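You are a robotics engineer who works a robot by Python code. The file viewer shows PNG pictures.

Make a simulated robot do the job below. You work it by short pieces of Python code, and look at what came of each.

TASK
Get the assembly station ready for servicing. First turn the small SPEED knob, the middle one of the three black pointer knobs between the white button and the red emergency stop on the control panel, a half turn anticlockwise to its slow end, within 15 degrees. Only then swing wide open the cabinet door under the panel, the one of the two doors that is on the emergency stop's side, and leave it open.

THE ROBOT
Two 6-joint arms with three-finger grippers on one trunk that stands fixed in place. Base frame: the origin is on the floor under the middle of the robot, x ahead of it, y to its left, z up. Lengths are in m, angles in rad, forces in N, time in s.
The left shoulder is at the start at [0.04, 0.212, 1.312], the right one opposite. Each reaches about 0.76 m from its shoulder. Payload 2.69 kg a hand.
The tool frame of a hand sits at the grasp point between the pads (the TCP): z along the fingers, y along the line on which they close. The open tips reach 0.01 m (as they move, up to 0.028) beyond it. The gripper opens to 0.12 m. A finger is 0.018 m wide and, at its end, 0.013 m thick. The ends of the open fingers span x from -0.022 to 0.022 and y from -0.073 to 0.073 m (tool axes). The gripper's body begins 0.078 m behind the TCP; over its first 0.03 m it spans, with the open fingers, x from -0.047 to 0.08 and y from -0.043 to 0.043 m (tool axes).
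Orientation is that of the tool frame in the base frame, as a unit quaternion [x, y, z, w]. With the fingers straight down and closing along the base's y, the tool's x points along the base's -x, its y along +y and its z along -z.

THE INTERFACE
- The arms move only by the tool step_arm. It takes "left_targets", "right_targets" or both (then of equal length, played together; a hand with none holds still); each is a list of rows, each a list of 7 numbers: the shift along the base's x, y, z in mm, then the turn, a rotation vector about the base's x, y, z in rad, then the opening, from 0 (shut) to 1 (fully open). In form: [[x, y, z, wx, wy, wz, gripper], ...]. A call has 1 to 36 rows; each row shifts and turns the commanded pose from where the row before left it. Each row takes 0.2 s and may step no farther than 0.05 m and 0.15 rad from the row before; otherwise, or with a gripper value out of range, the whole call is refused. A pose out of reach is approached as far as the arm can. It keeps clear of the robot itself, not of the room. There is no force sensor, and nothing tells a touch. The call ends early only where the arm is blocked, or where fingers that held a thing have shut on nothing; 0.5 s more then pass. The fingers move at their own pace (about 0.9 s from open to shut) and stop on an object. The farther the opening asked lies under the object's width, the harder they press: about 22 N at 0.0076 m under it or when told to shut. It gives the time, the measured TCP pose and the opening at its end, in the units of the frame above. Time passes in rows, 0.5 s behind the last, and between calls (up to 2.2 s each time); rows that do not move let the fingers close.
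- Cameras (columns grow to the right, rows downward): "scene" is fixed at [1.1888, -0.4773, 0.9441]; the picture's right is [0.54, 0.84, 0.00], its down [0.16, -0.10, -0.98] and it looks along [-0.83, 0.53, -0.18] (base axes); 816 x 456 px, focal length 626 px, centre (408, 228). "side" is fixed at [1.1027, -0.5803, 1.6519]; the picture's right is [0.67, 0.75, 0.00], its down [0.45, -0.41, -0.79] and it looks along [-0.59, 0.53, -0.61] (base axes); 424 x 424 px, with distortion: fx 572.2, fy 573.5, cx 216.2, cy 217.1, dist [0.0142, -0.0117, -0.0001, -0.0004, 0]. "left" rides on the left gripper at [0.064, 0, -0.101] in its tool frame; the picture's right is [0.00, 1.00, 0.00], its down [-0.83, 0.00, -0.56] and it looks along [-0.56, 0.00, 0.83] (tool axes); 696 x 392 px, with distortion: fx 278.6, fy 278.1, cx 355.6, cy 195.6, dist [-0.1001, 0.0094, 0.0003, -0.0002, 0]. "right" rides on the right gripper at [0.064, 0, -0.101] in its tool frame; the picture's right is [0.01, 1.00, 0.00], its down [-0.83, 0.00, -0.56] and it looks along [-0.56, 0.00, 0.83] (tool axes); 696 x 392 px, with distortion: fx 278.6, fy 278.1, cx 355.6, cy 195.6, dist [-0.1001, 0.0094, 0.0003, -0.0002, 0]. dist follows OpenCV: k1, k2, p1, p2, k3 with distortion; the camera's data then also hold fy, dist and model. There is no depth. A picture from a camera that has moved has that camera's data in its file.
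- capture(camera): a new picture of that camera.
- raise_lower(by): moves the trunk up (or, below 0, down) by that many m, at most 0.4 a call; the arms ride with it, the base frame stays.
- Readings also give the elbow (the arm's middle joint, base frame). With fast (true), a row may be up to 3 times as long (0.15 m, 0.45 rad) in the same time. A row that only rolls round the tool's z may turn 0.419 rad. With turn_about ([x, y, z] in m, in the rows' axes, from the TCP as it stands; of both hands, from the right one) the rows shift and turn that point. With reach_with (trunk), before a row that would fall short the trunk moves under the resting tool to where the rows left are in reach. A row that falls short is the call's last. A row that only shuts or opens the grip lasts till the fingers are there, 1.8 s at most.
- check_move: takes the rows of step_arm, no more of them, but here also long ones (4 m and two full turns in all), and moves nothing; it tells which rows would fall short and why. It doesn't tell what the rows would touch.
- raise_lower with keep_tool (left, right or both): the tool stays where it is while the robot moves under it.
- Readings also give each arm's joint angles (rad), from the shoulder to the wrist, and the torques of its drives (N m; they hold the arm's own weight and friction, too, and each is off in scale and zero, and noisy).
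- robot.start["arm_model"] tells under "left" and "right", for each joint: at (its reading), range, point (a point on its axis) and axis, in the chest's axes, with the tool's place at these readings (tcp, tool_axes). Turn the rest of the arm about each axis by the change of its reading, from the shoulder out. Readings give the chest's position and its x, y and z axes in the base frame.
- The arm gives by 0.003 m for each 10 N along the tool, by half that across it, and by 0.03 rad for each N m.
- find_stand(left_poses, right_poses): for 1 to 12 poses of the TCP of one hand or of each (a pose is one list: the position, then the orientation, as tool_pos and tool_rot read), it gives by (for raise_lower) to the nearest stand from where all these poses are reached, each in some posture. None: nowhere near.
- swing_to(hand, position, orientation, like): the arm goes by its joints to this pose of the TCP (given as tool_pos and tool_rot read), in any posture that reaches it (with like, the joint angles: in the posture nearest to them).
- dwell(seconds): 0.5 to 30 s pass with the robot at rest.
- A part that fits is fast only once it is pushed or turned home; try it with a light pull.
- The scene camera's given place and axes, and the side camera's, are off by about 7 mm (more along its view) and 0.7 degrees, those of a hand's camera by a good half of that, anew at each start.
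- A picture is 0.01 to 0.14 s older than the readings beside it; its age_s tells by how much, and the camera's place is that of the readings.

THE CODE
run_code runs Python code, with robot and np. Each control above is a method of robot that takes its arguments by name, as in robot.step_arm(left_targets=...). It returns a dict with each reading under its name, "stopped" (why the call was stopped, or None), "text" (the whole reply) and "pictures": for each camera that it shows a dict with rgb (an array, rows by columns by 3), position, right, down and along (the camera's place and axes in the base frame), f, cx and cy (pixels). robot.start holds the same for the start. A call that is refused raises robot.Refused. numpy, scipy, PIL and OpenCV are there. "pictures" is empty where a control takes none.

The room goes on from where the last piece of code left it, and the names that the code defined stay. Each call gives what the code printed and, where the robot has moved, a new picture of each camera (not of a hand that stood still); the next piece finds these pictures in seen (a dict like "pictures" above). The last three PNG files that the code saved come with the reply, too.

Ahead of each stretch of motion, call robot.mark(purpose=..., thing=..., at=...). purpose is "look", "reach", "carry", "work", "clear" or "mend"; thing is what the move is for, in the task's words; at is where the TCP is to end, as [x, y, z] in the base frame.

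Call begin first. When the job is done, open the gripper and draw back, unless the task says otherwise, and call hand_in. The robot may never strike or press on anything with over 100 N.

Request:
begin()

```text
The code runs in /workdir/runs/start0.
clock: 0.0
left_tool_pos: [0.178, 0.6274, 0.8861]
left_tool_rot: [0.0, 1.0, 0.0, 0.0]
left_finger_gap: 0.1199
left_joint angles: [-0.585, 1.344, 0.0, 1.105, 1.669, -0.955, -0.565]
left_joint torques: [2.07, 11.7, -0.5, -0.99, 0.0, -0.02, 0.01]
left_elbow: [0.0272, 0.4989, 1.2432]
right_tool_pos: [0.4292, -0.3546, 0.91]
right_tool_rot: [0.0, 1.0, -0.001, 0.0]
right_finger_gap: 0.1199
right_joint angles: [0.499, 0.389, 0.0, 1.347, 0.354, -1.861, -0.089]
right_joint torques: [12.68, 4.6, 0.88, 4.81, 0.04, -0.01, 0.18]
right_elbow: [0.1948, -0.3238, 1.0879]
trunk travel left (down, up): [-0.439, 0.059]
chest position: [0.0008, 0.0009, 1.3113]
chest axes: [[1.0, 0.0, -0.0001], [0.0, 1.0, -0.0002], [0.0001, 0.0002, 1.0]]
at 0 s; pictures: scene, right, left, side
```

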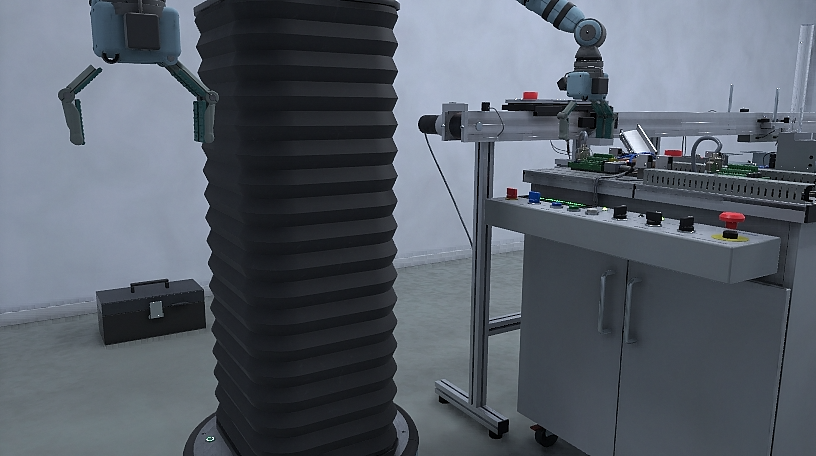

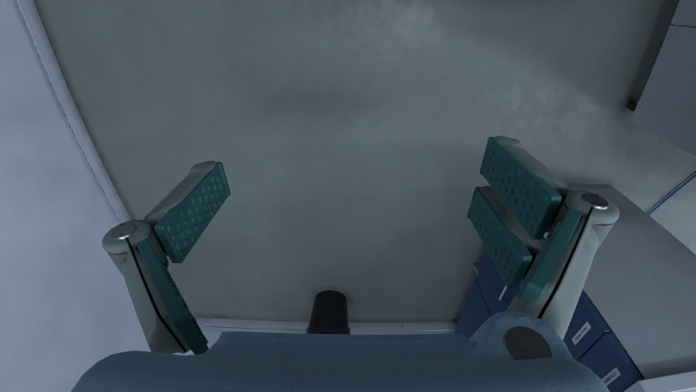

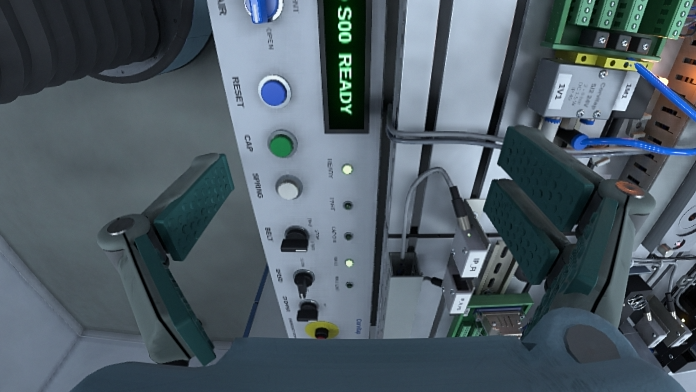

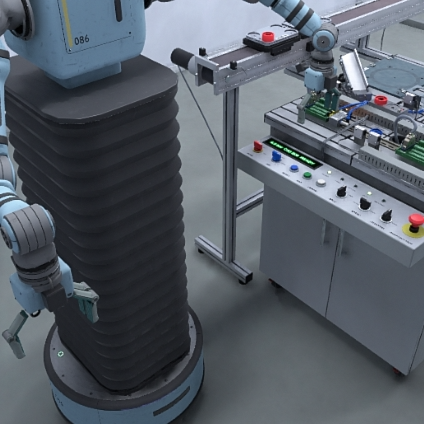

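```python
import numpy as np, cv2, json
from PIL import Image
S=robot.start
print(S.keys())
print(S['arm_model'])
for k,p in S['pictures'].items():
    print(k,{a:(b if a!='rgb' else b.shape) for a,b in p.items()})
def crop(p,box,sc,name):
    im=Image.fromarray(np.asarray(p['rgb']).astype(np.uint8)).crop(box)
    im=im.resize((int(im.width*sc),int(im.height*sc)),Image.BICUBIC); im.save(name)
P=S['pictures']
crop(P['scene'],(480,150,816,456),4,'a.png')
crop(P['side'],(224,110,424,400),5,'b.png')
crop(P['left'],(220,160,400,350),6,'c.png')
```

```text
dict_keys(['stopped', 'text', 'clock', 'left_tool_pos', 'left_tool_rot', 'left_finger_gap', 'left_joint angles', 'left_joint torques', 'left_elbow', 'right_tool_pos', 'right_tool_rot', 'right_finger_gap', 'right_joint angles', 'right_joint torques', 'right_elbow', 'trunk travel left (down, up)', 'chest position', 'chest axes', 'pictures', 'arm_model'])
{'left': {'at': [-0.58521, 1.34425, 0.0, 1.10479, 1.66923, -0.954, -0.56566], 'range': [[-1.15192, 2.96706], [-0.40143, 2.56563], [0.0, 0.0], [0.03491, 2.51327], [-2.86234, 2.86234], [-2.00713, 2.00713], [-3.00197, 3.00197]], 'point': [[0.0398, 0.1472, 0.0001], [0.0398, 0.2118, 0.0001], [0.0289, 0.2975, -0.0163], [0.0266, 0.4975, -0.07], [0.0658, 0.5551, -0.1119], [0.1777, 0.6262, -0.2057], [0.1777, 0.6263, -0.2607]], 'axis': [[0.0, -1.0, -0.0002], [0.8337, 0.0001, -0.5523], [0.0, 0.0, 0.0], [-0.5381, -0.2245, -0.8124], [-0.689, -0.438, 0.5774], [0.536, -0.8442, -0.0008], [-0.0006, -0.0013, 1.0]], 'slides': [False, False, False, False, False, False, False], 'tcp': [0.1778, 0.6265, -0.4261], 'tool_axes': [[-1.0, 0.0, -0.0006], [0.0, 1.0, 0.0013], [0.0006, 0.0013, -1.0]]}, 'right': {'at': [0.49916, 0.38991, 0.0, 1.3467, 0.35517, -1.86122, -0.08884], 'range': [[-1.15192, 2.96706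], [-0.40143, 2.56563], [0.0, 0.0], [0.03491, 2.51327], [-2.86234, 2.86234], [-2.00713, 2.00713], [-3.00197, 3.00197]], 'point': [[0.0398, -0.1476, 0.0001], [0.0398, -0.2123, 0.0001], [0.0788, -0.2457, -0.0714], [0.194, -0.3237, -0.2247], [0.2735, -0.3404, -0.2277], [0.4285, -0.3541, -0.1812], [0.4285, -0.3541, -0.2362]], 'axis': [[0.0, -1.0, -0.0002], [-0.8779, 0.0001, -0.4788], [0.0, 0.0, 0.0], [-0.182, -0.925, 0.3335], [0.9544, -0.0845, 0.2864], [-0.0883, -0.9961, 0.0004], [-0.0001, -0.0004, -1.0]], 'slides': [False, False, False, False, False, False, False], 'tcp': [0.4285, -0.3542, -0.4016], 'tool_axes': [[-1.0, -0.0004, 0.0001], [-0.0004, 1.0, -0.0004], [-0.0001, -0.0004, -1.0]]}}
scene {'position': array([ 1.1888, -0.4773,  0.9441]), 'right': array([0.5397, 0.8418, 0.    ]), 'down': array([ 0.1555, -0.0997, -0.9828]), 'along': array([-0.8274,  0.5305, -0.1847]), 'f': 626.4, 'cx': 408.0, 'cy': 228.0, 'age_s': 0.055, 'rgb': (456, 816, 3)}
right {'position': array([ 0.3639, -0.3535,  1.0115]), 'right': array([-5.8e-03,  1.0e+00, -6.0e-04]), 'down': array([0.8311, 0.0051, 0.556 ]), 'along': array([ 0.556 ,  0.0026, -0.8311]), 'f': 278.6, 'cx': 355.6, 'cy': 195.6, 'fy': 278.1, 'dist': array([-0.1001,  0.0094,  0.0003, -0.0002,  0.    ]), 'model': 'radial', 'age_s': 0.035, 'rgb': (392, 696, 3)}
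left {'position': array([0.113 , 0.6267, 0.988 ]), 'right': array([0.0045, 1.    , 0.0022]), 'down': array([ 0.8309, -0.005 ,  0.5565]), 'along': array([ 5.565e-01, -7.000e-04, -8.309e-01]), 'f': 278.6, 'cx': 355.6, 'cy': 195.6, 'fy': 278.1, 'dist': array([-0.1001,  0.0094,  0.0003, -0.0002,  0.    ]), 'model': 'radial', 'age_s': 0.038, 'rgb': (392, 696, 3)}
side {'position': array([ 1.1027, -0.5803,  1.6519]), 'right': array([0.667 , 0.7451, 0.    ]), 'down': array([ 0.4544, -0.4068, -0.7925]), 'along': array([-0.5904,  0.5286, -0.6099]), 'f': 572.2, 'cx': 216.2, 'cy': 217.1, 'fy': 573.5, 'dist': array([ 0.0142, -0.0117, -0.0001, -0.0004,  0.    ]), 'model': 'radial', 'age_s': 0.032, 'rgb': (424, 424, 3)}
at 0 s; pictures: a.png, b.png, c.png
```

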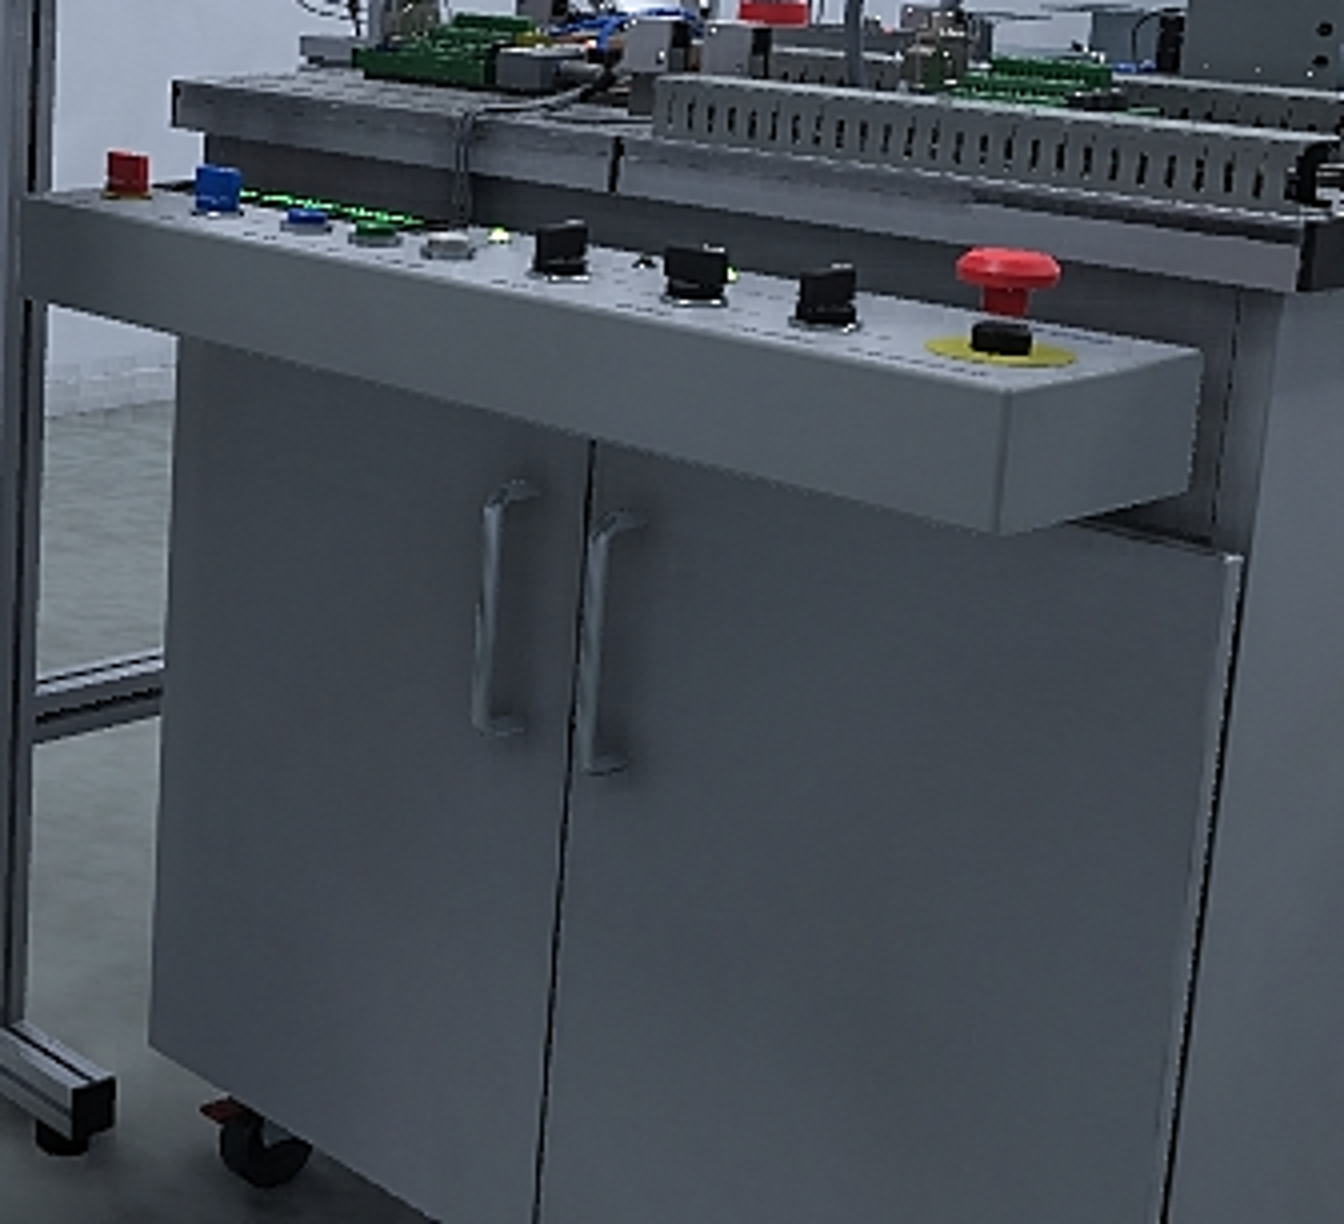

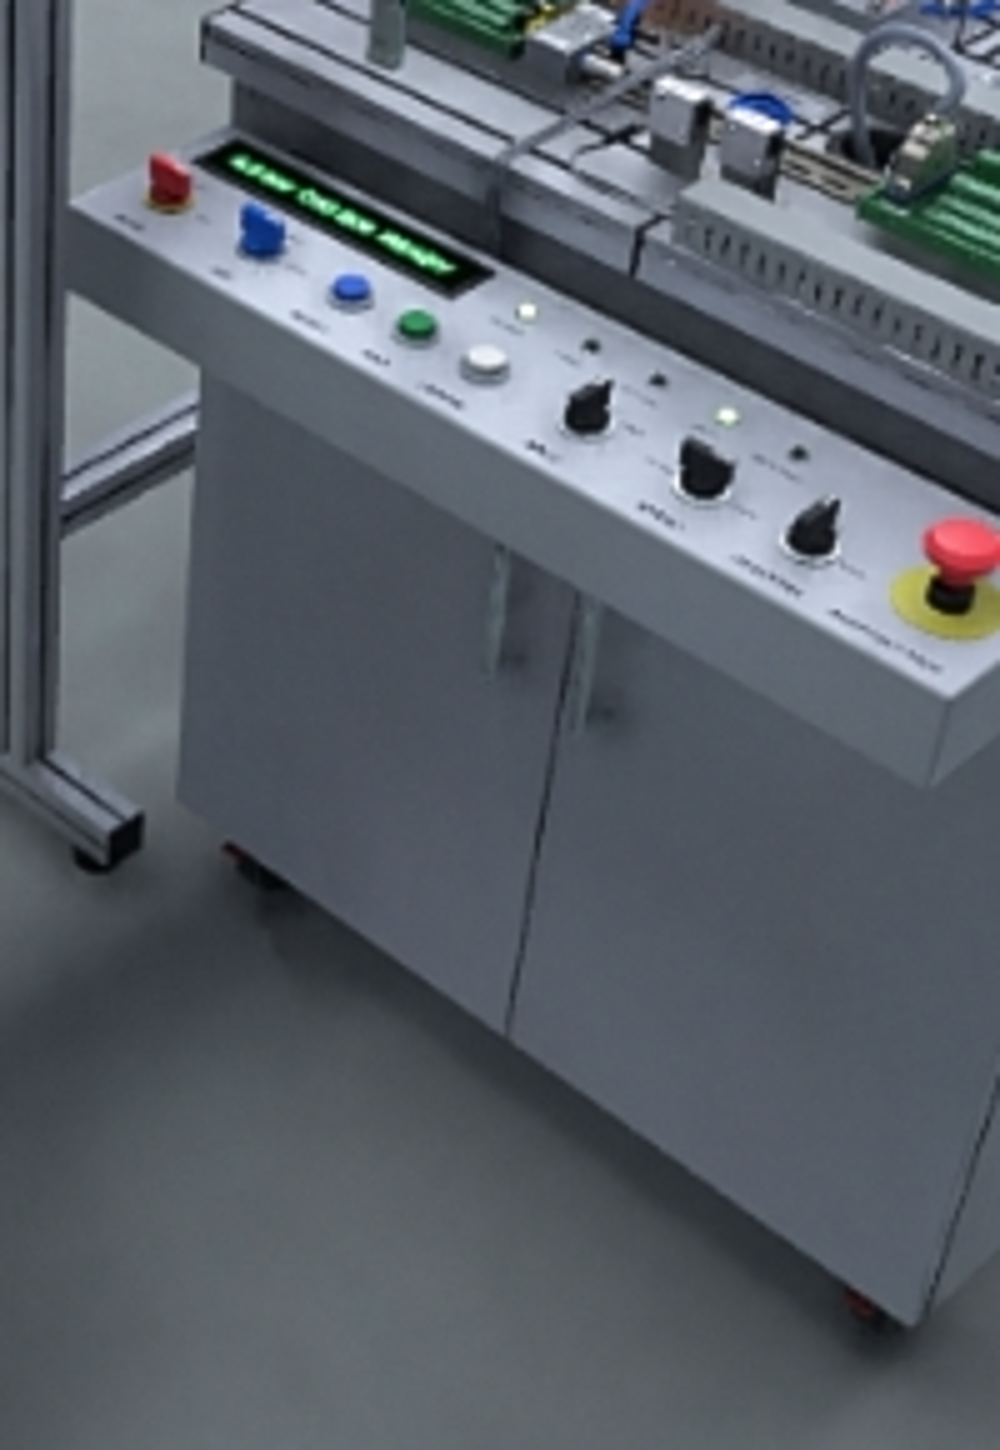

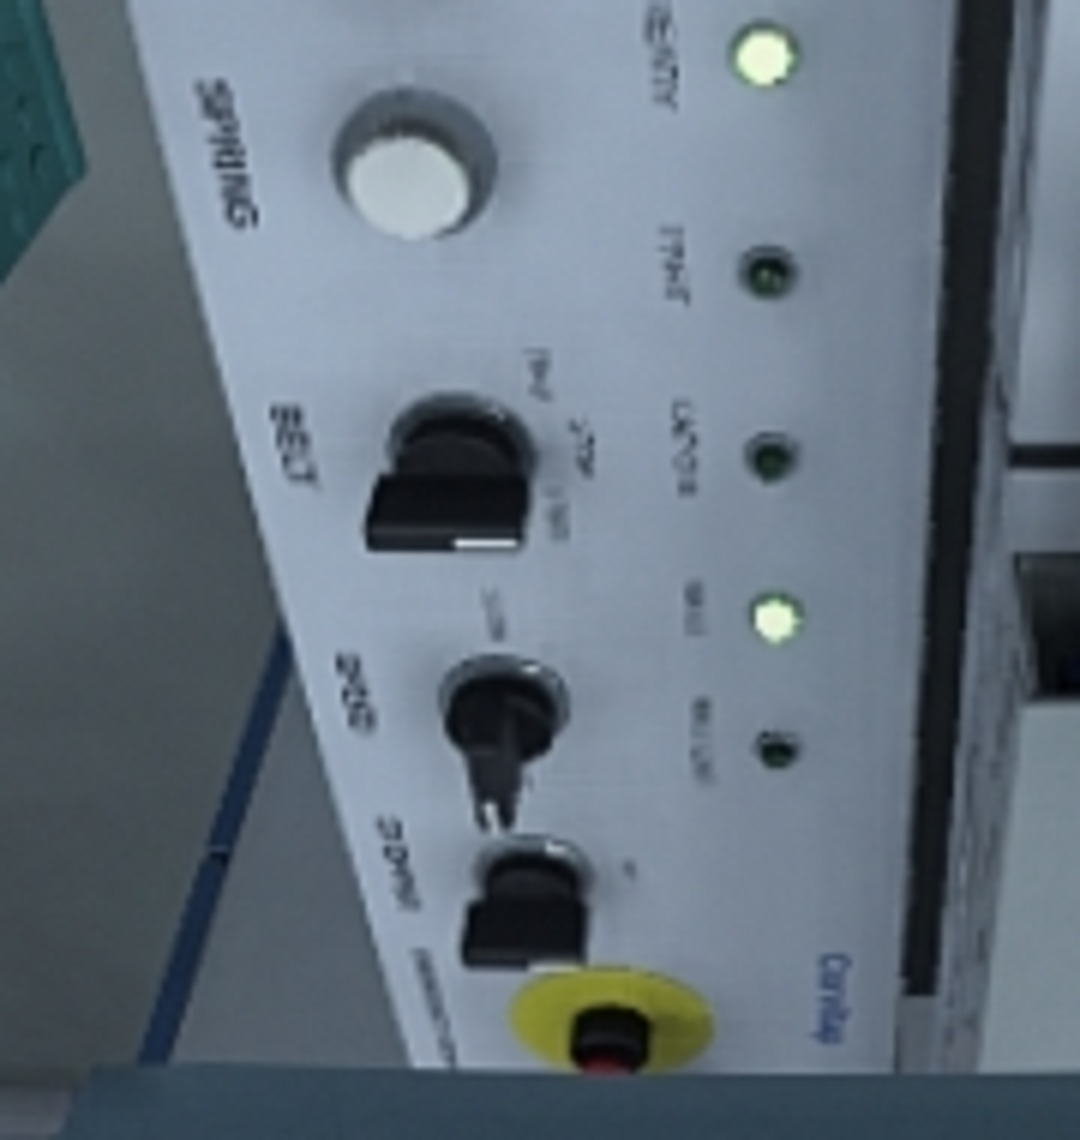

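```python
from scipy.spatial.transform import Rotation as Rot
def camR(p): return np.array([p['right'],p['down'],p['along']],float).T
def ray(p,u,v):
    K=np.array([[p['f'],0,p['cx']],[0,p.get('fy',p['f']),p['cy']],[0,0,1.]])
    d=np.array(p.get('dist',np.zeros(5)),float)
    x=cv2.undistortPointsIter(np.array([[[u,v]]],float),K,d,None,None,(3,100,1e-10))[0,0]
    r=camR(p)@np.array([x[0],x[1],1.]); return np.array(p['position'],float), r/np.linalg.norm(r)
def proj(p,X):
    K=np.array([[p['f'],0,p['cx']],[0,p.get('fy',p['f']),p['cy']],[0,0,1.]])
    d=np.array(p.get('dist',np.zeros(5)),float)
    Xc=(np.atleast_2d(np.array(X,float))-p['position'])@camR(p)
    return cv2.projectPoints(Xc,np.zeros(3),np.zeros(3),K,d)[0][:,0]
def tri(rays):
    A=np.zeros((3,3));b=np.zeros(3)
    for o,r in rays:
        M=np.eye(3)-np.outer(r,r);A+=M;b+=M@o
    X=np.linalg.solve(A,b)
    return X,[round(float(np.linalg.norm(np.cross(X-o,r)))*1000,1) for o,r in rays]
sc=lambda u,v: ray(P['scene'],480+u/4,150+v/4)
si=lambda u,v: ray(P['side'],224+u/5,110+v/5)
le=lambda u,v: ray(P['left'],220+u/6,160+v/6)
np.set_printoptions(precision=4,suppress=True,linewidth=150)
pts={
'white':[sc(449,238),si(485,359),le(408,187)],
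'green':[sc(376,229),si(417,323),ray(P['left'],280,146)],
'blue':[sc(306,215),si(351,287),ray(P['left'],273,93)],
'led1':[sc(499,235),si(527,311),le(763,56)],
'led4':[sc(732,273),si(727,415),le(775,618)],
'estopbase':[sc(1001,352),si(950,603),le(612,1020)],
'k1base':[sc(560,272),si(587,420),le(462,448)],
'k2base':[sc(694,298),si(703,483),le(505,700)],
'k3base':[sc(824,322),si(811,543),le(535,872)],
'panel corner top':[sc(1005,392),si(947,697)],
'panel corner bot':[sc(1000,535),si(930,787)],
'panel left top':[sc(22,197),si(72,205)],
'door left bot':[sc(150,1045),si(178,800)],
'hR bot':[sc(588,768),si(576,730)],
'hR bot foot':[sc(620,765),si(605,713)],
'hL bot':[sc(482,728),si(490,675)],
'hL bot foot':[sc(515,726),si(517,658)],
}
for k,r in pts.items():
    print(k,*tri(r), tri(r[:2])[0] if len(r)==3 else '')
```

```text
white [0.2866 0.5559 0.7317] [10.3, 2.9, 8.4] [0.2977 0.5482 0.7381]
green [0.2337 0.5564 0.7306] [10.8, 3.0, 10.1] [0.2452 0.5505 0.7358]
blue [0.1808 0.5576 0.7316] [10.5, 4.6, 9.9] [0.195  0.5489 0.7374]
led1 [0.264  0.6223 0.7244] [10.6, 2.7, 8.9] [0.2757 0.6138 0.7312]
led4 [0.4112 0.6212 0.7243] [11.1, 3.2, 8.1] [0.4186 0.6154 0.7306]
estopbase [0.5876 0.568  0.7218] [6.9, 1.7, 6.2] [0.5907 0.5665 0.7256]
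k1base [0.3591 0.5565 0.7243] [9.6, 0.7, 9.7] [0.3669 0.5531 0.7296]
k2base [0.4401 0.5555 0.7241] [8.4, 0.8, 8.2] [0.4448 0.5543 0.7282]
k3base [0.5107 0.5544 0.7238] [7.6, 1.1, 7.4] [0.5148 0.553  0.7279]
panel corner top [0.6294 0.5047 0.7225] [3.6, 3.6] 
panel corner bot [0.6318 0.5075 0.6622] [3.3, 3.3] 
panel left top [0.0068 0.5004 0.7289] [5.1, 5.1] 
door left bot [-0.0125  0.6511  0.1199] [3.4, 3.4] 
hR bot [0.3484 0.6259 0.4448] [4.5, 4.5] 
hR bot foot [0.3466 0.6573 0.4395] [3.6, 3.6] 
hL bot [0.2774 0.625  0.4461] [3.6, 3.6] 
hL bot foot [0.2737 0.6579 0.4397] [3.6, 3.6]
at 0 s; pictures: none, as the robot has not moved
```

```python
from scipy.optimize import least_squares
M=S['arm_model']['left']
q0=np.array(M['at']);rng=np.array(M['range']);pt=np.array(M['point']);ax=np.array(M['axis'])
tcp0=np.array(M['tcp']);T0=np.array(M['tool_axes']).T
def fk(q,chest):
    R=np.eye(3);t=np.zeros(3);pts=[]
    for i in range(7):
        pts.append(R@pt[i]+t+chest)
        if i==2: continue
        Ri=Rot.from_rotvec(ax[i]/np.linalg.norm(ax[i])*(q[i]-q0[i])).as_matrix()
        t=R@(pt[i]-Ri@pt[i])+t;R=R@Ri
    return R@tcp0+t+chest,R@T0,np.array(pts)
idx=[0,1,3,4,5,6]
def ik(p,R,qi,chest):
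    def full(x):
        q=np.zeros(7);q[idx]=x;return q
    def f(x):
        a,b,_=fk(full(x),chest)
        return np.r_[a-p,0.2*Rot.from_matrix(b@R.T).as_rotvec()]
    r=least_squares(f,np.clip(np.array(qi)[idx],rng[idx,0]+1e-4,rng[idx,1]-1e-4),bounds=(rng[idx,0],rng[idx,1]))
    return full(r.x),np.linalg.norm(r.fun)
chest=np.array(S['chest position'])
Rd=Rot.from_quat([0,1,0,0]).as_matrix()
Rz=lambda a:Rot.from_rotvec([0,0,a]).as_matrix()
q=q0
for p in ([0.178,0.6274,0.886],[0.3,0.58,0.87],[0.44,0.556,0.82],[0.44,0.556,0.76]):
    q,e=ik(np.array(p),Rd,q,chest);print(p,q,e)
r=robot.check_move(left_targets=[[262,-71,-66,0,0,0,0.4],[0,0,-60,0,0,0,0.4],[0,0,0,0,0,3.2,0]])
print(r['text'])
# more points
pts2={
'k2 top left':[sc(668,247),si(683,440)],
'k2 top right':[sc(724,250),si(731,462)],
'k1 top far':[sc(580,222),si(606,380),le(520,541)],
'k1 top near':[sc(543,228),si(572,400),le(368,541)],
'estop top':[sc(1009,256),si(962,540)],
'table edge top split':[sc(619,138),si(641,232)],
'table edge bot split':[sc(614,192),si(633,277)],
'table left top':[sc(175,82),si(205,22)],
'duct left top':[sc(657,80),si(678,203)],
}
for k,r in pts2.items():
    print(k,*tri(r), tri(r[:2])[0] if len(r)==3 else '')
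crop(P['scene'],(480,0,816,220),4,'a.png')
crop(P['scene'],(30,0,250,170),5,'b.png')
crop(P['side'],(240,0,424,200),6,'c.png')
```

```text
[0.178, 0.6274, 0.886] [-0.5969  1.3515  0.      1.1068  1.6827 -0.9484 -0.5678] 2.202639112308463e-10
[0.3, 0.58, 0.87] [ 0.2287  0.9295  0.      0.9293  0.9134 -1.4031 -0.5079] 1.2039256192572634e-10
[0.44, 0.556, 0.82] [ 0.8276  0.6107  0.      0.2101  0.4257 -1.0332 -0.6503] 0.04196753806604821
[0.44, 0.556, 0.76] [ 0.7169  0.5675  0.      0.2101  0.4645 -0.8643 -0.6349] 0.06642106875243227
left hand would fall short: row 1, 2, 3 (row 1: the arm is stretched; short by 0.109 m and 0.0 rad; the last pose is in reach with the trunk moved by -0.25 m; with reach_with the robot looks for a place from which the rows are in reach)
k2 top left [0.4308 0.5502 0.7513] [4.6, 4.6] 
k2 top right [0.4623 0.549  0.7543] [4.5, 4.5] 
k1 top far [0.3608 0.5695 0.7481] [9.1, 2.7, 6.7] [0.3705 0.5607 0.7549]
k1 top near [0.3612 0.5391 0.7482] [9.7, 2.4, 7.4] [0.3697 0.5331 0.754 ]
estop top [0.5907 0.5634 0.768 ] [4.9, 4.9] 
table edge top split [0.316  0.6569 0.7858] [5.7, 5.7] 
table edge bot split [0.317  0.6547 0.7568] [5.5, 5.5] 
table left top [-0.0283  0.6533  0.7885] [7.3, 7.3] 
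duct left top [0.3418 0.6499 0.8194] [6.3, 6.3]
at 0 s; pictures: scene, side, a.png, b.png, c.png
```

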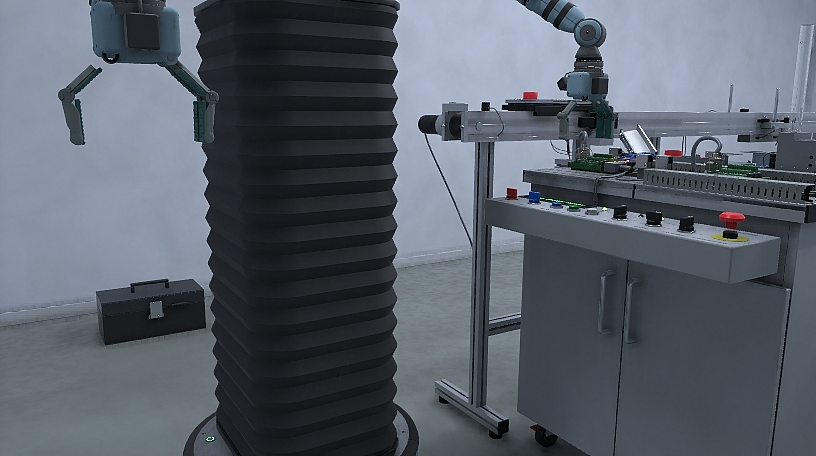

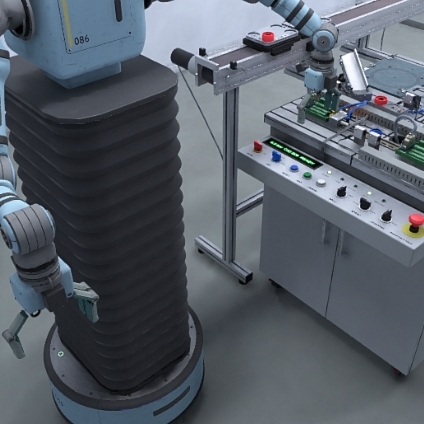

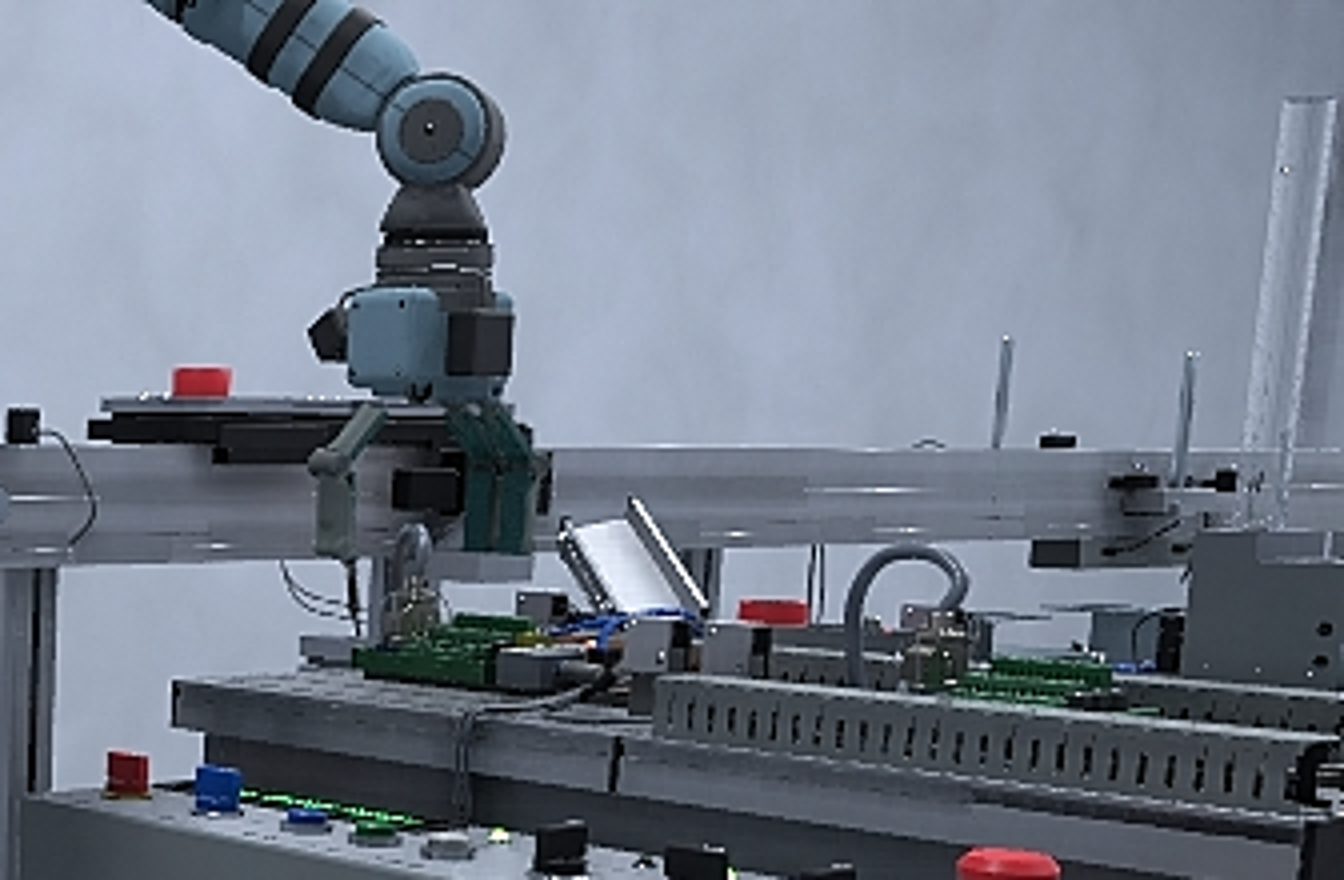

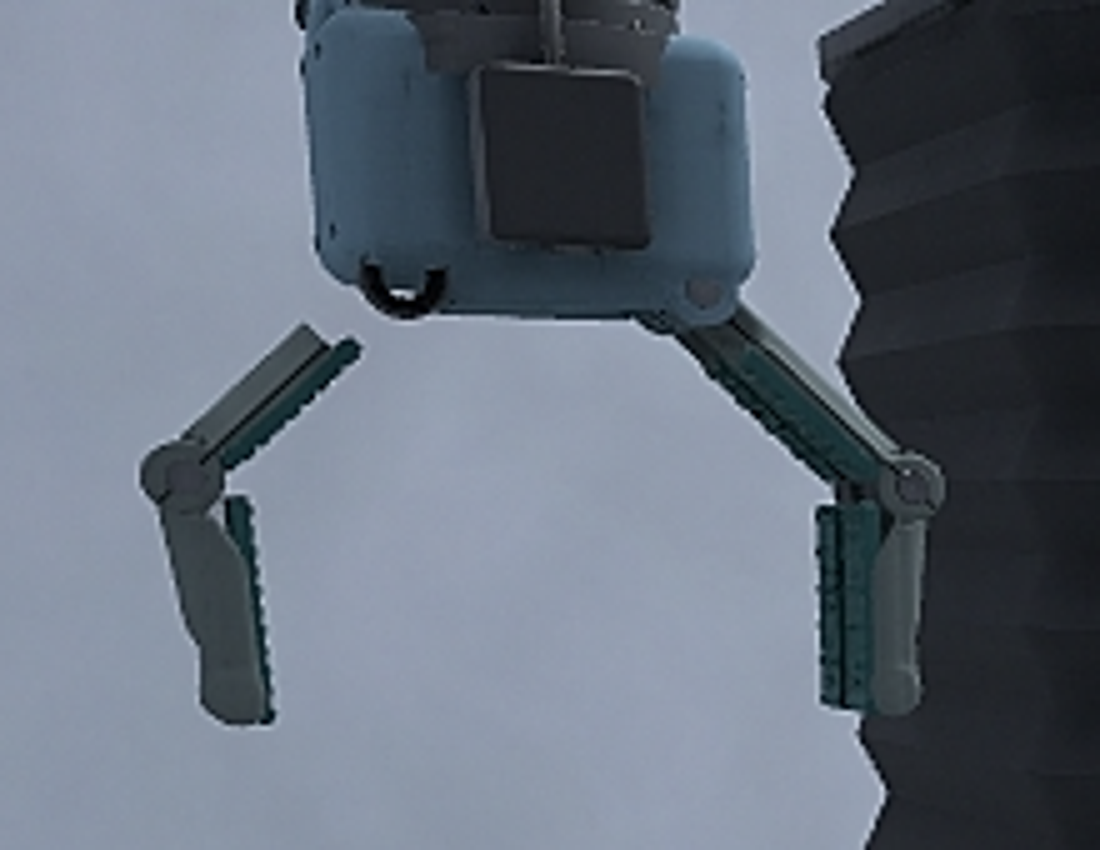

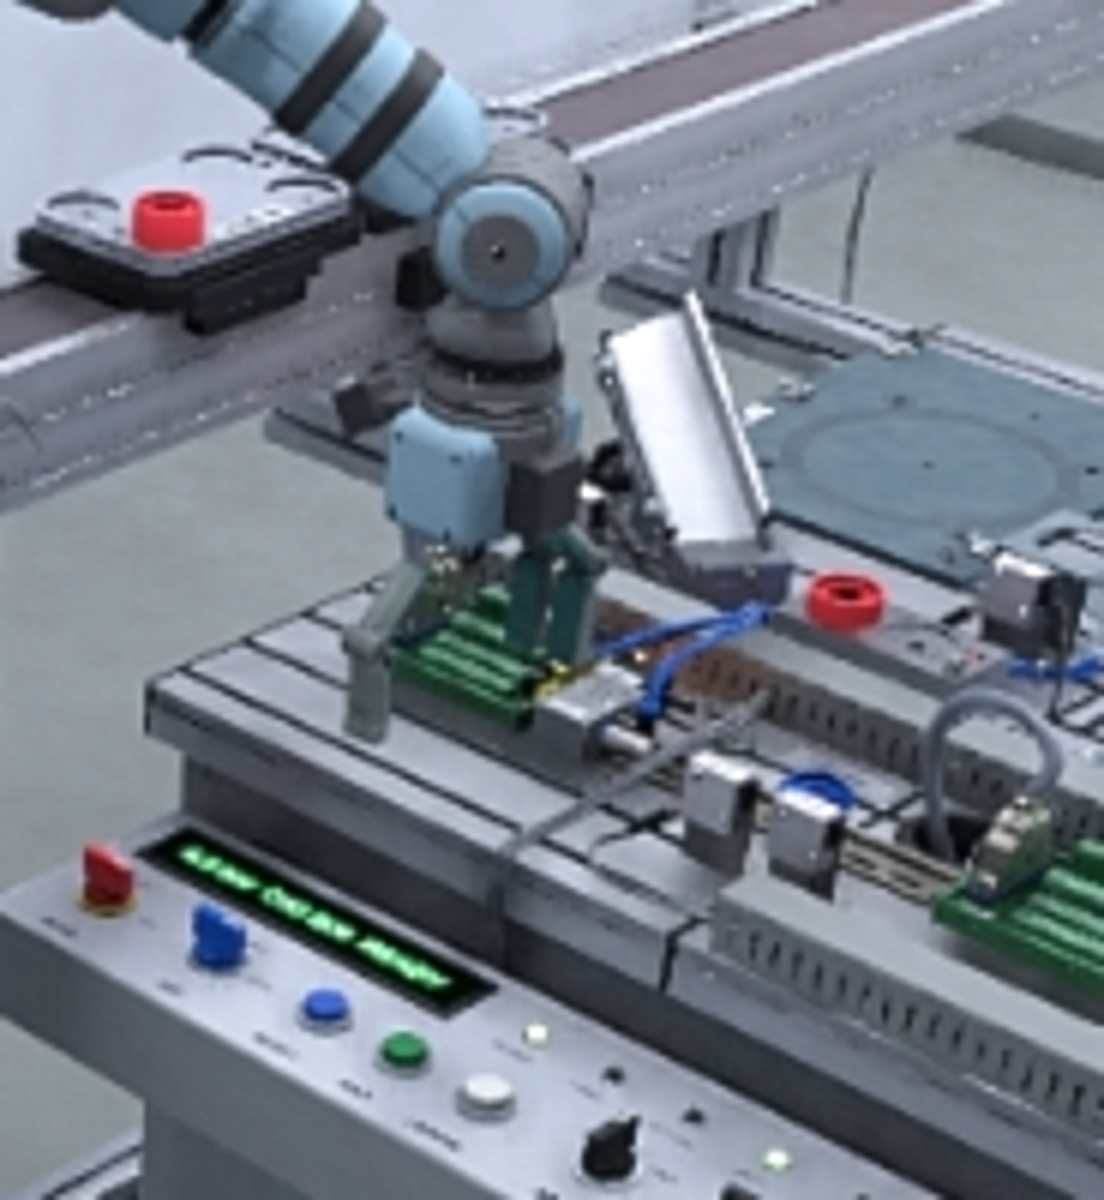

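```python
for x,y in ((0.435,0.556),(0.44,0.556),(0.445,0.556),(0.45,0.56)):
    for zs in ([0.76],[0.76,0.80],[0.76,0.84]):
        r=robot.find_stand(left_poses=[[x,y,z,0,1,0,0] for z in zs])
        print(x,y,zs,r['text'])
for dz in (-0.25,-0.3,-0.33,-0.36,-0.4,-0.435):
    c=chest+[0,0,dz]
    for z in (0.76,0.82):
        q,e=ik(np.array([0.44,0.556,z]),Rd,[1.2,0.7,0,0.6,0.2,-1.5,-0.6],c);print(dz,z,q,round(e,4),fk(q,c)[2][3])
q=q0.copy();q[3]=0.21;_,_,pp=fk(q,chest);print(np.linalg.norm(pp[5]-pp[1]))
```

```text
0.435 0.556 [0.76] by: None
0.435 0.556 [0.76, 0.8] by: None
0.435 0.556 [0.76, 0.84] by: None
0.44 0.556 [0.76] by: None
0.44 0.556 [0.76, 0.8] by: None
0.44 0.556 [0.76, 0.84] by: None
0.445 0.556 [0.76] by: None
0.445 0.556 [0.76, 0.8] by: None
0.445 0.556 [0.76, 0.84] by: None
0.45 0.56 [0.76] by: None
0.45 0.56 [0.76, 0.8] by: None
0.45 0.56 [0.76, 0.84] by: None
-0.25 0.76 [ 1.1429  0.7128  0.      0.3858  0.2752 -1.6225 -0.6519] 0.0 [0.2539 0.4045 0.9947]
-0.25 0.82 [ 1.1873  0.7369  0.      0.5542  0.2629 -1.8261 -0.6316] 0.0 [0.2523 0.4098 1.006 ]
-0.3 0.76 [ 1.1693  0.7349  0.      0.5431  0.2724 -1.8005 -0.6303] 0.0 [0.2516 0.4093 0.952 ]
-0.3 0.82 [ 1.3176  0.7354  0.      0.5458  0.1799 -1.9218 -0.6568] 0.0 [0.258  0.4094 0.9839]
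-0.33 0.76 [ 1.2317  0.7385  0.      0.5633  0.2367 -1.871  -0.6382] 0.0 [0.2542 0.4101 0.9355]
-0.33 0.82 [ 1.4303  0.7253  0.      0.4836  0.1001 -1.9474 -0.6834] 0.0 [0.2617 0.4072 0.9782]
-0.36 0.76 [ 1.3176  0.7354  0.      0.5458  0.1799 -1.9218 -0.6568] 0.0 [0.258  0.4094 0.9239]
-0.36 0.82 [ 1.7299  0.6989  0.      0.1021 -0.1047 -1.794  -0.7158] 0.0 [0.2578 0.4014 1.0144]
-0.4 0.76 [ 1.4766  0.7203  0.      0.4479  0.0668 -1.9471 -0.6934] 0.0 [0.2625 0.4061 0.9184]
-0.4 0.82 [ 1.7631  0.6889  0.      0.2101 -0.1296 -1.9091 -0.7251] 0.005 [0.2574 0.3991 0.9819]
-0.435 0.76 [ 1.7028  0.6975  0.      0.2101 -0.0888 -1.8765 -0.7203] 0.0013 [0.2596 0.401  0.9335]
-0.435 0.82 [ 1.8454  0.6741  0.      0.2101 -0.1854 -1.9493 -0.7319] 0.0115 [0.2535 0.3957 0.9653]
0.5349060858503654
at 0 s; pictures: scene, side
```

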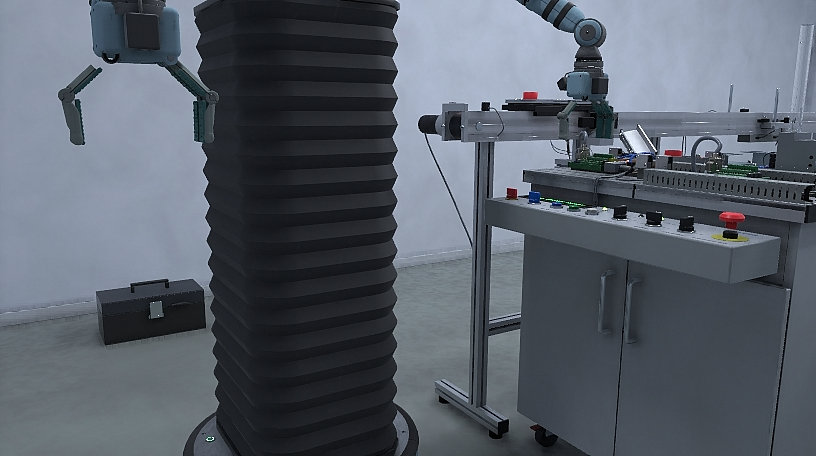

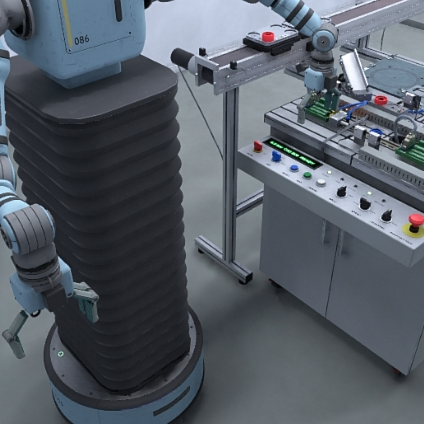

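```python
p0=np.array(S['left_tool_pos'])
sh=chest+pt[1]
d=np.array([0.4,0.344,-0.15]);d/=np.linalg.norm(d)
for L in (0.51,0.52,0.525,0.528,0.531,0.534,0.54,0.55):
    w=sh+d*L;p=w-[0,0,0.2204]
    r=robot.check_move(left_targets=[list((p-p0)*1000)+[0,0,0,0.4]])
    print(L,p,r['text'])
for x,y,z in ((0.44,0.556,0.76),(0.445,0.556,0.76),(0.45,0.56,0.76),(0.44,0.556,0.82)):
    r=robot.check_move(left_targets=[list((np.array([x,y,z])-p0)*1000)+[0,0,0,0.4]])
    print(x,y,z,r['text'])
for x,y in ((0.43,0.55),(0.425,0.545),(0.42,0.54),(0.41,0.53)):
    print(x,y,robot.find_stand(left_poses=[[x,y,0.76,0,1,0,0]])['text'])
```

```text
0.51 [0.4125 0.5326 0.9515] every row is in reach
0.52 [0.4198 0.5388 0.9488] every row is in reach
0.525 [0.4235 0.542  0.9474] every row is in reach
0.528 [0.4257 0.5439 0.9466] every row is in reach
0.531 [0.4278 0.5457 0.9458] every row is in reach
0.534 [0.43   0.5476 0.945 ] every row is in reach
0.54 [0.4344 0.5514 0.9433] left hand would fall short: row 1 (row 1: the arm is stretched; short by 0.009 m and 0.0 rad; the last pose is in reach with the trunk moved by -0.05 m; with reach_with the robot looks for a place from which the rows are in reach)
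0.55 [0.4417 0.5577 0.9406] left hand would fall short: row 1 (row 1: the arm is stretched; short by 0.031 m and 0.0 rad; the last pose is in reach with the trunk moved by -0.1 m; with reach_with the robot looks for a place from which the rows are in reach)
0.44 0.556 0.76 left hand would fall short: row 1 (row 1: the arm is stretched; short by 0.153 m and 0.0 rad; the last pose is in reach with the trunk moved by -0.25 m; with reach_with the robot looks for a place from which the rows are in reach)
0.445 0.556 0.76 left hand would fall short: row 1 (row 1: the arm is stretched; short by 0.157 m and 0.0 rad; the last pose is in reach with the trunk moved by -0.25 m; with reach_with the robot looks for a place from which the rows are in reach)
0.45 0.56 0.76 left hand would fall short: row 1 (row 1: the arm is stretched; short by 0.164 m and 0.0 rad; no clear posture reaches the last pose from here; with reach_with the robot looks for a place from which the rows are in reach)
0.44 0.556 0.82 left hand would fall short: row 1 (row 1: the arm is stretched; short by 0.109 m and 0.0 rad; the last pose is in reach with the trunk moved by -0.2 m; with reach_with the robot looks for a place from which the rows are in reach)
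0.43 0.55 by: None
0.425 0.545 by: None
0.42 0.54 by: -0.3
0.41 0.53 by: -0.3
at 0 s; pictures: scene, side
```

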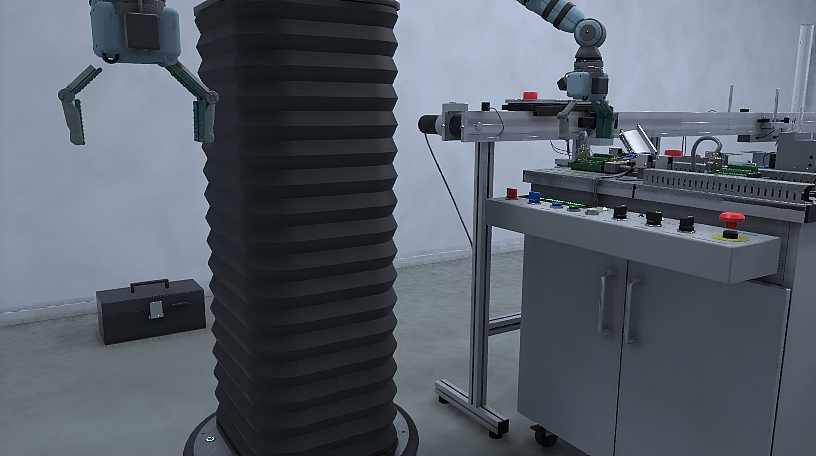

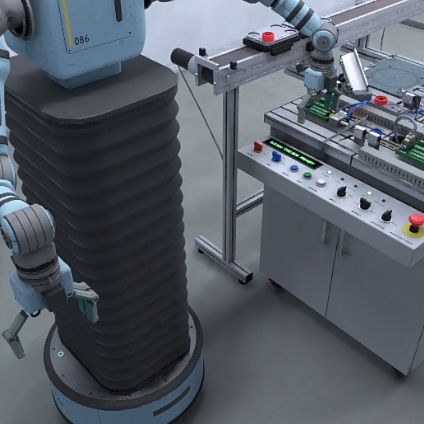

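```python
q=q0.copy()
for dz in np.linspace(0,-0.28,8):
    c=chest+[0,0,dz];q,e=ik(p0,Rd,q,c);print(round(dz,2),q,round(e,4),fk(q,c)[2][3])
ph=np.array([0.435,0.555,0.81])
for s in np.linspace(0,1,9):
    p=p0+(ph-p0)*s;q,e=ik(p,Rd,q,c);print(p,q,round(e,4),fk(q,c)[2][3])
```

```text
0.0 [-0.598   1.3522  0.      1.1071  1.6838 -0.9477 -0.5678] 0.0 [0.0278 0.4989 1.2434]
-0.04 [-0.8535  1.5708  0.      1.0957  2.0613 -0.8801 -0.669 ] 0.0132 [0.0589 0.5059 1.2506]
-0.08 [-0.689   1.5708  0.      1.0062  2.0001 -1.108  -0.6942] 0.0295 [0.0621 0.5059 1.2139]
-0.12 [-0.5008  1.5708  0.      0.9302  1.9051 -1.3257 -0.7101] 0.0411 [0.065  0.5059 1.1782]
-0.16 [-0.2881  1.5708  0.      0.8757  1.779  -1.5294 -0.7186] 0.0485 [0.0672 0.5059 1.1436]
-0.2 [-0.0544  1.5708  0.      0.8505  1.6287 -1.7189 -0.7199] 0.0516 [0.0683 0.5059 1.11  ]
-0.24 [ 0.1883  1.5708  0.      0.8607  1.4693 -1.8945 -0.7138] 0.0504 [0.0678 0.5059 1.0767]
-0.28 [ 0.3376  1.6041  0.      0.9015  1.4033 -2.0071 -0.6943] 0.0447 [0.0635 0.5057 1.0499]
[0.178  0.6274 0.8861] [ 0.3376  1.6041  0.      0.9015  1.4033 -2.0071 -0.6943] 0.0447 [0.0635 0.5057 1.0499]
[0.2101 0.6183 0.8766] [ 0.3225  1.5708  0.      1.0461  1.4206 -1.9712 -0.5427] 0.0345 [0.0669 0.5059 1.0403]
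[0.2422 0.6093 0.8671] [ 0.2499  1.5708  0.      1.1657  1.4802 -1.878  -0.4141] 0.0216 [0.0675 0.5059 1.0384]
[0.2744 0.6002 0.8576] [ 0.192   1.5708  0.      1.2646  1.5152 -1.7777 -0.311 ] 0.0065 [0.0678 0.5059 1.0368]
[0.3065 0.5912 0.848 ] [ 0.5461  1.2964  0.      1.2573  1.1377 -2.0071 -0.3337] 0.0 [0.1055 0.4949 0.9781]
[0.3386 0.5822 0.8385] [ 0.6287  1.1864  0.      1.2443  1.0108 -2.0071 -0.3389] 0.0096 [0.1277 0.4845 0.9589]
[0.3708 0.5731 0.829 ] [ 0.7619  1.0468  0.      1.1469  0.816  -2.0071 -0.4088] 0.0154 [0.1619 0.4666 0.9445]
[0.4029 0.5641 0.8195] [ 1.059   0.8462  0.      0.8253  0.4227 -2.0071 -0.5913] 0.0052 [0.2236 0.4323 0.9605]
[0.435 0.555 0.81 ] [ 1.1781  0.7535  0.      0.6486  0.2817 -1.9132 -0.6173] 0.0 [0.2487 0.4133 0.9753]
at 0 s; pictures: none, as the robot has not moved
```

```python
def prof(n):
    t=np.linspace(0,1,n+1);s=0.5*(t+(3*t**2-2*t**3));return s
def line(dp,w,g0,g1,n):
    s=prof(n);ds=np.diff(s)
    return [[float(v) for v in list(np.array(dp)*1000*d)+list(np.array(w)*d)+[g0+(g1-g0)*s[i+1]]] for i,d in enumerate(ds)]
P0=P
tgt=np.array([0.437,0.555,1.07])
rows=line(tgt-p0,[0,0,0],1.0,0.3,10)
ck=robot.check_move(left_targets=rows)['text'];print(ck)
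if ck.startswith('every'):
    robot.mark(purpose='reach',thing='SPEED knob',at=[0.437,0.555,0.80])
    r=robot.step_arm(left_targets=rows);print(r['text']);R1=r
```

```text
every row is in reach
clock: 2.5
left_tool_pos: [0.4374, 0.5534, 1.0704]
left_tool_rot: [0.0, 1.0, -0.001, -0.001]
left_finger_gap: 0.0354
left_joint angles: [1.157, 0.744, 0.0, 0.6, 0.286, -1.85, -0.618]
left_joint torques: [11.47, 3.95, -0.5, 4.85, 0.06, -0.03, 0.03]
left_elbow: [0.2509, 0.4094, 1.25]
right_tool_pos: [0.4296, -0.3547, 0.9095]
right_tool_rot: [0.0, 1.0, -0.001, 0.0]
right_finger_gap: 0.1199
right_joint angles: [0.499, 0.389, 0.0, 1.346, 0.354, -1.861, -0.089]
right_joint torques: [13.21, 5.09, 0.82, 4.61, 0.13, -0.04, 0.16]
right_elbow: [0.1948, -0.3238, 1.0879]
left joints allow a turn about the tool's z of: [2.269, -3.491]
trunk travel left (down, up): [-0.439, 0.059]
chest position: [0.0017, -0.0009, 1.313]
chest axes: [[1.0, 0.0, -0.0005], [0.0, 1.0, 0.0003], [0.0005, -0.0003, 1.0]]
at 2 s; pictures: scene, left, side
```

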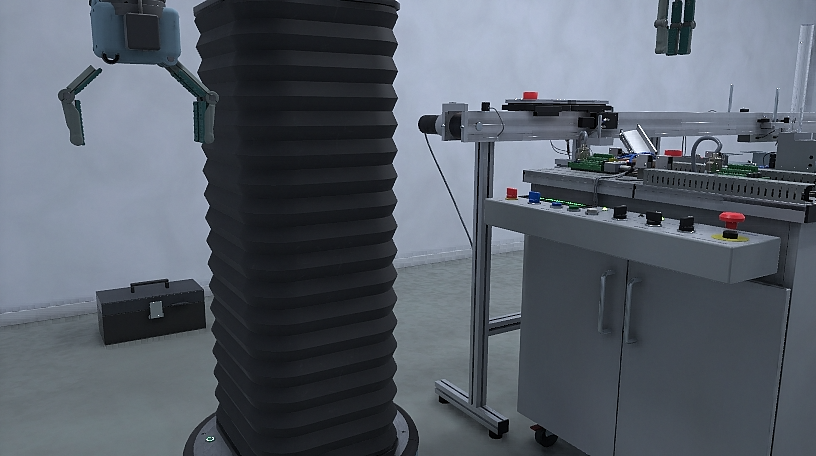

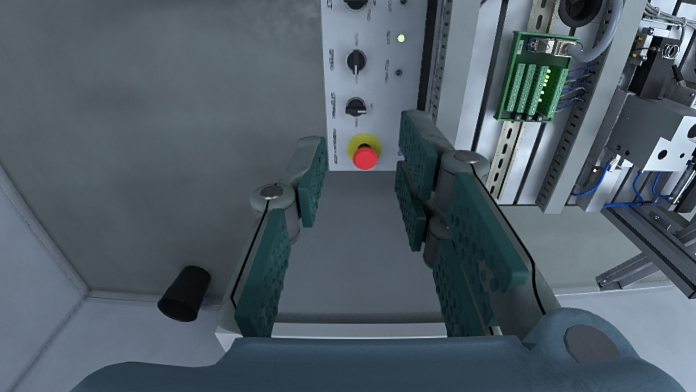

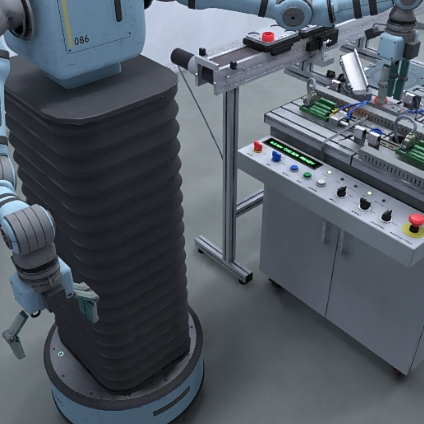

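```python
P1=dict(seen)
crop(P1['left'],(310,0,450,180),6,'a.png')
robot.mark(purpose='reach',thing='SPEED knob',at=[0.437,0.554,0.80])
r=robot.raise_lower(by=-0.268);print(r['text']);R2=r
p=robot.capture(camera='left')['pictures']['left'];L2=p
crop(p,(260,40,460,280),5,'b.png')
print({a:b for a,b in p.items() if a!='rgb'})
```

```text
clock: 6.3
left_tool_pos: [0.4382, 0.5524, 0.8043]
left_tool_rot: [0.0, 1.0, 0.0, 0.0]
left_finger_gap: 0.0354
left_joint angles: [1.157, 0.742, 0.0, 0.602, 0.288, -1.847, -0.62]
left_joint torques: [12.02, 4.25, -0.42, 4.4, 0.0, 0.02, -0.01]
left_elbow: [0.2482, 0.4098, 0.9835]
right_tool_pos: [0.4292, -0.3539, 0.6433]
right_tool_rot: [0.0, 1.0, -0.001, 0.0]
right_finger_gap: 0.1199
right_joint angles: [0.499, 0.391, 0.0, 1.346, 0.356, -1.861, -0.089]
right_joint torques: [12.13, 4.03, 0.9, 4.64, 0.01, 0.09, 0.17]
right_elbow: [0.1944, -0.3243, 0.8183]
trunk travel left (down, up): [-0.171, 0.327]
chest position: [0.0007, 0.0004, 1.0453]
chest axes: [[1.0, 0.0, -0.0001], [0.0, 1.0, 0.0], [0.0001, 0.0, 1.0]]
{'position': array([0.3733, 0.5538, 0.904 ]), 'right': array([ 0.0037,  1.    , -0.0003]), 'down': array([ 0.8319, -0.0029,  0.555 ]), 'along': array([ 0.555 , -0.0022, -0.8319]), 'f': 278.6, 'cx': 355.6, 'cy': 195.6, 'fy': 278.1, 'dist': array([-0.1001,  0.0094,  0.0003, -0.0002,  0.    ]), 'model': 'radial', 'age_s': 0.028}
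at 6 s; pictures: scene, right, left, side, a.png, b.png
```

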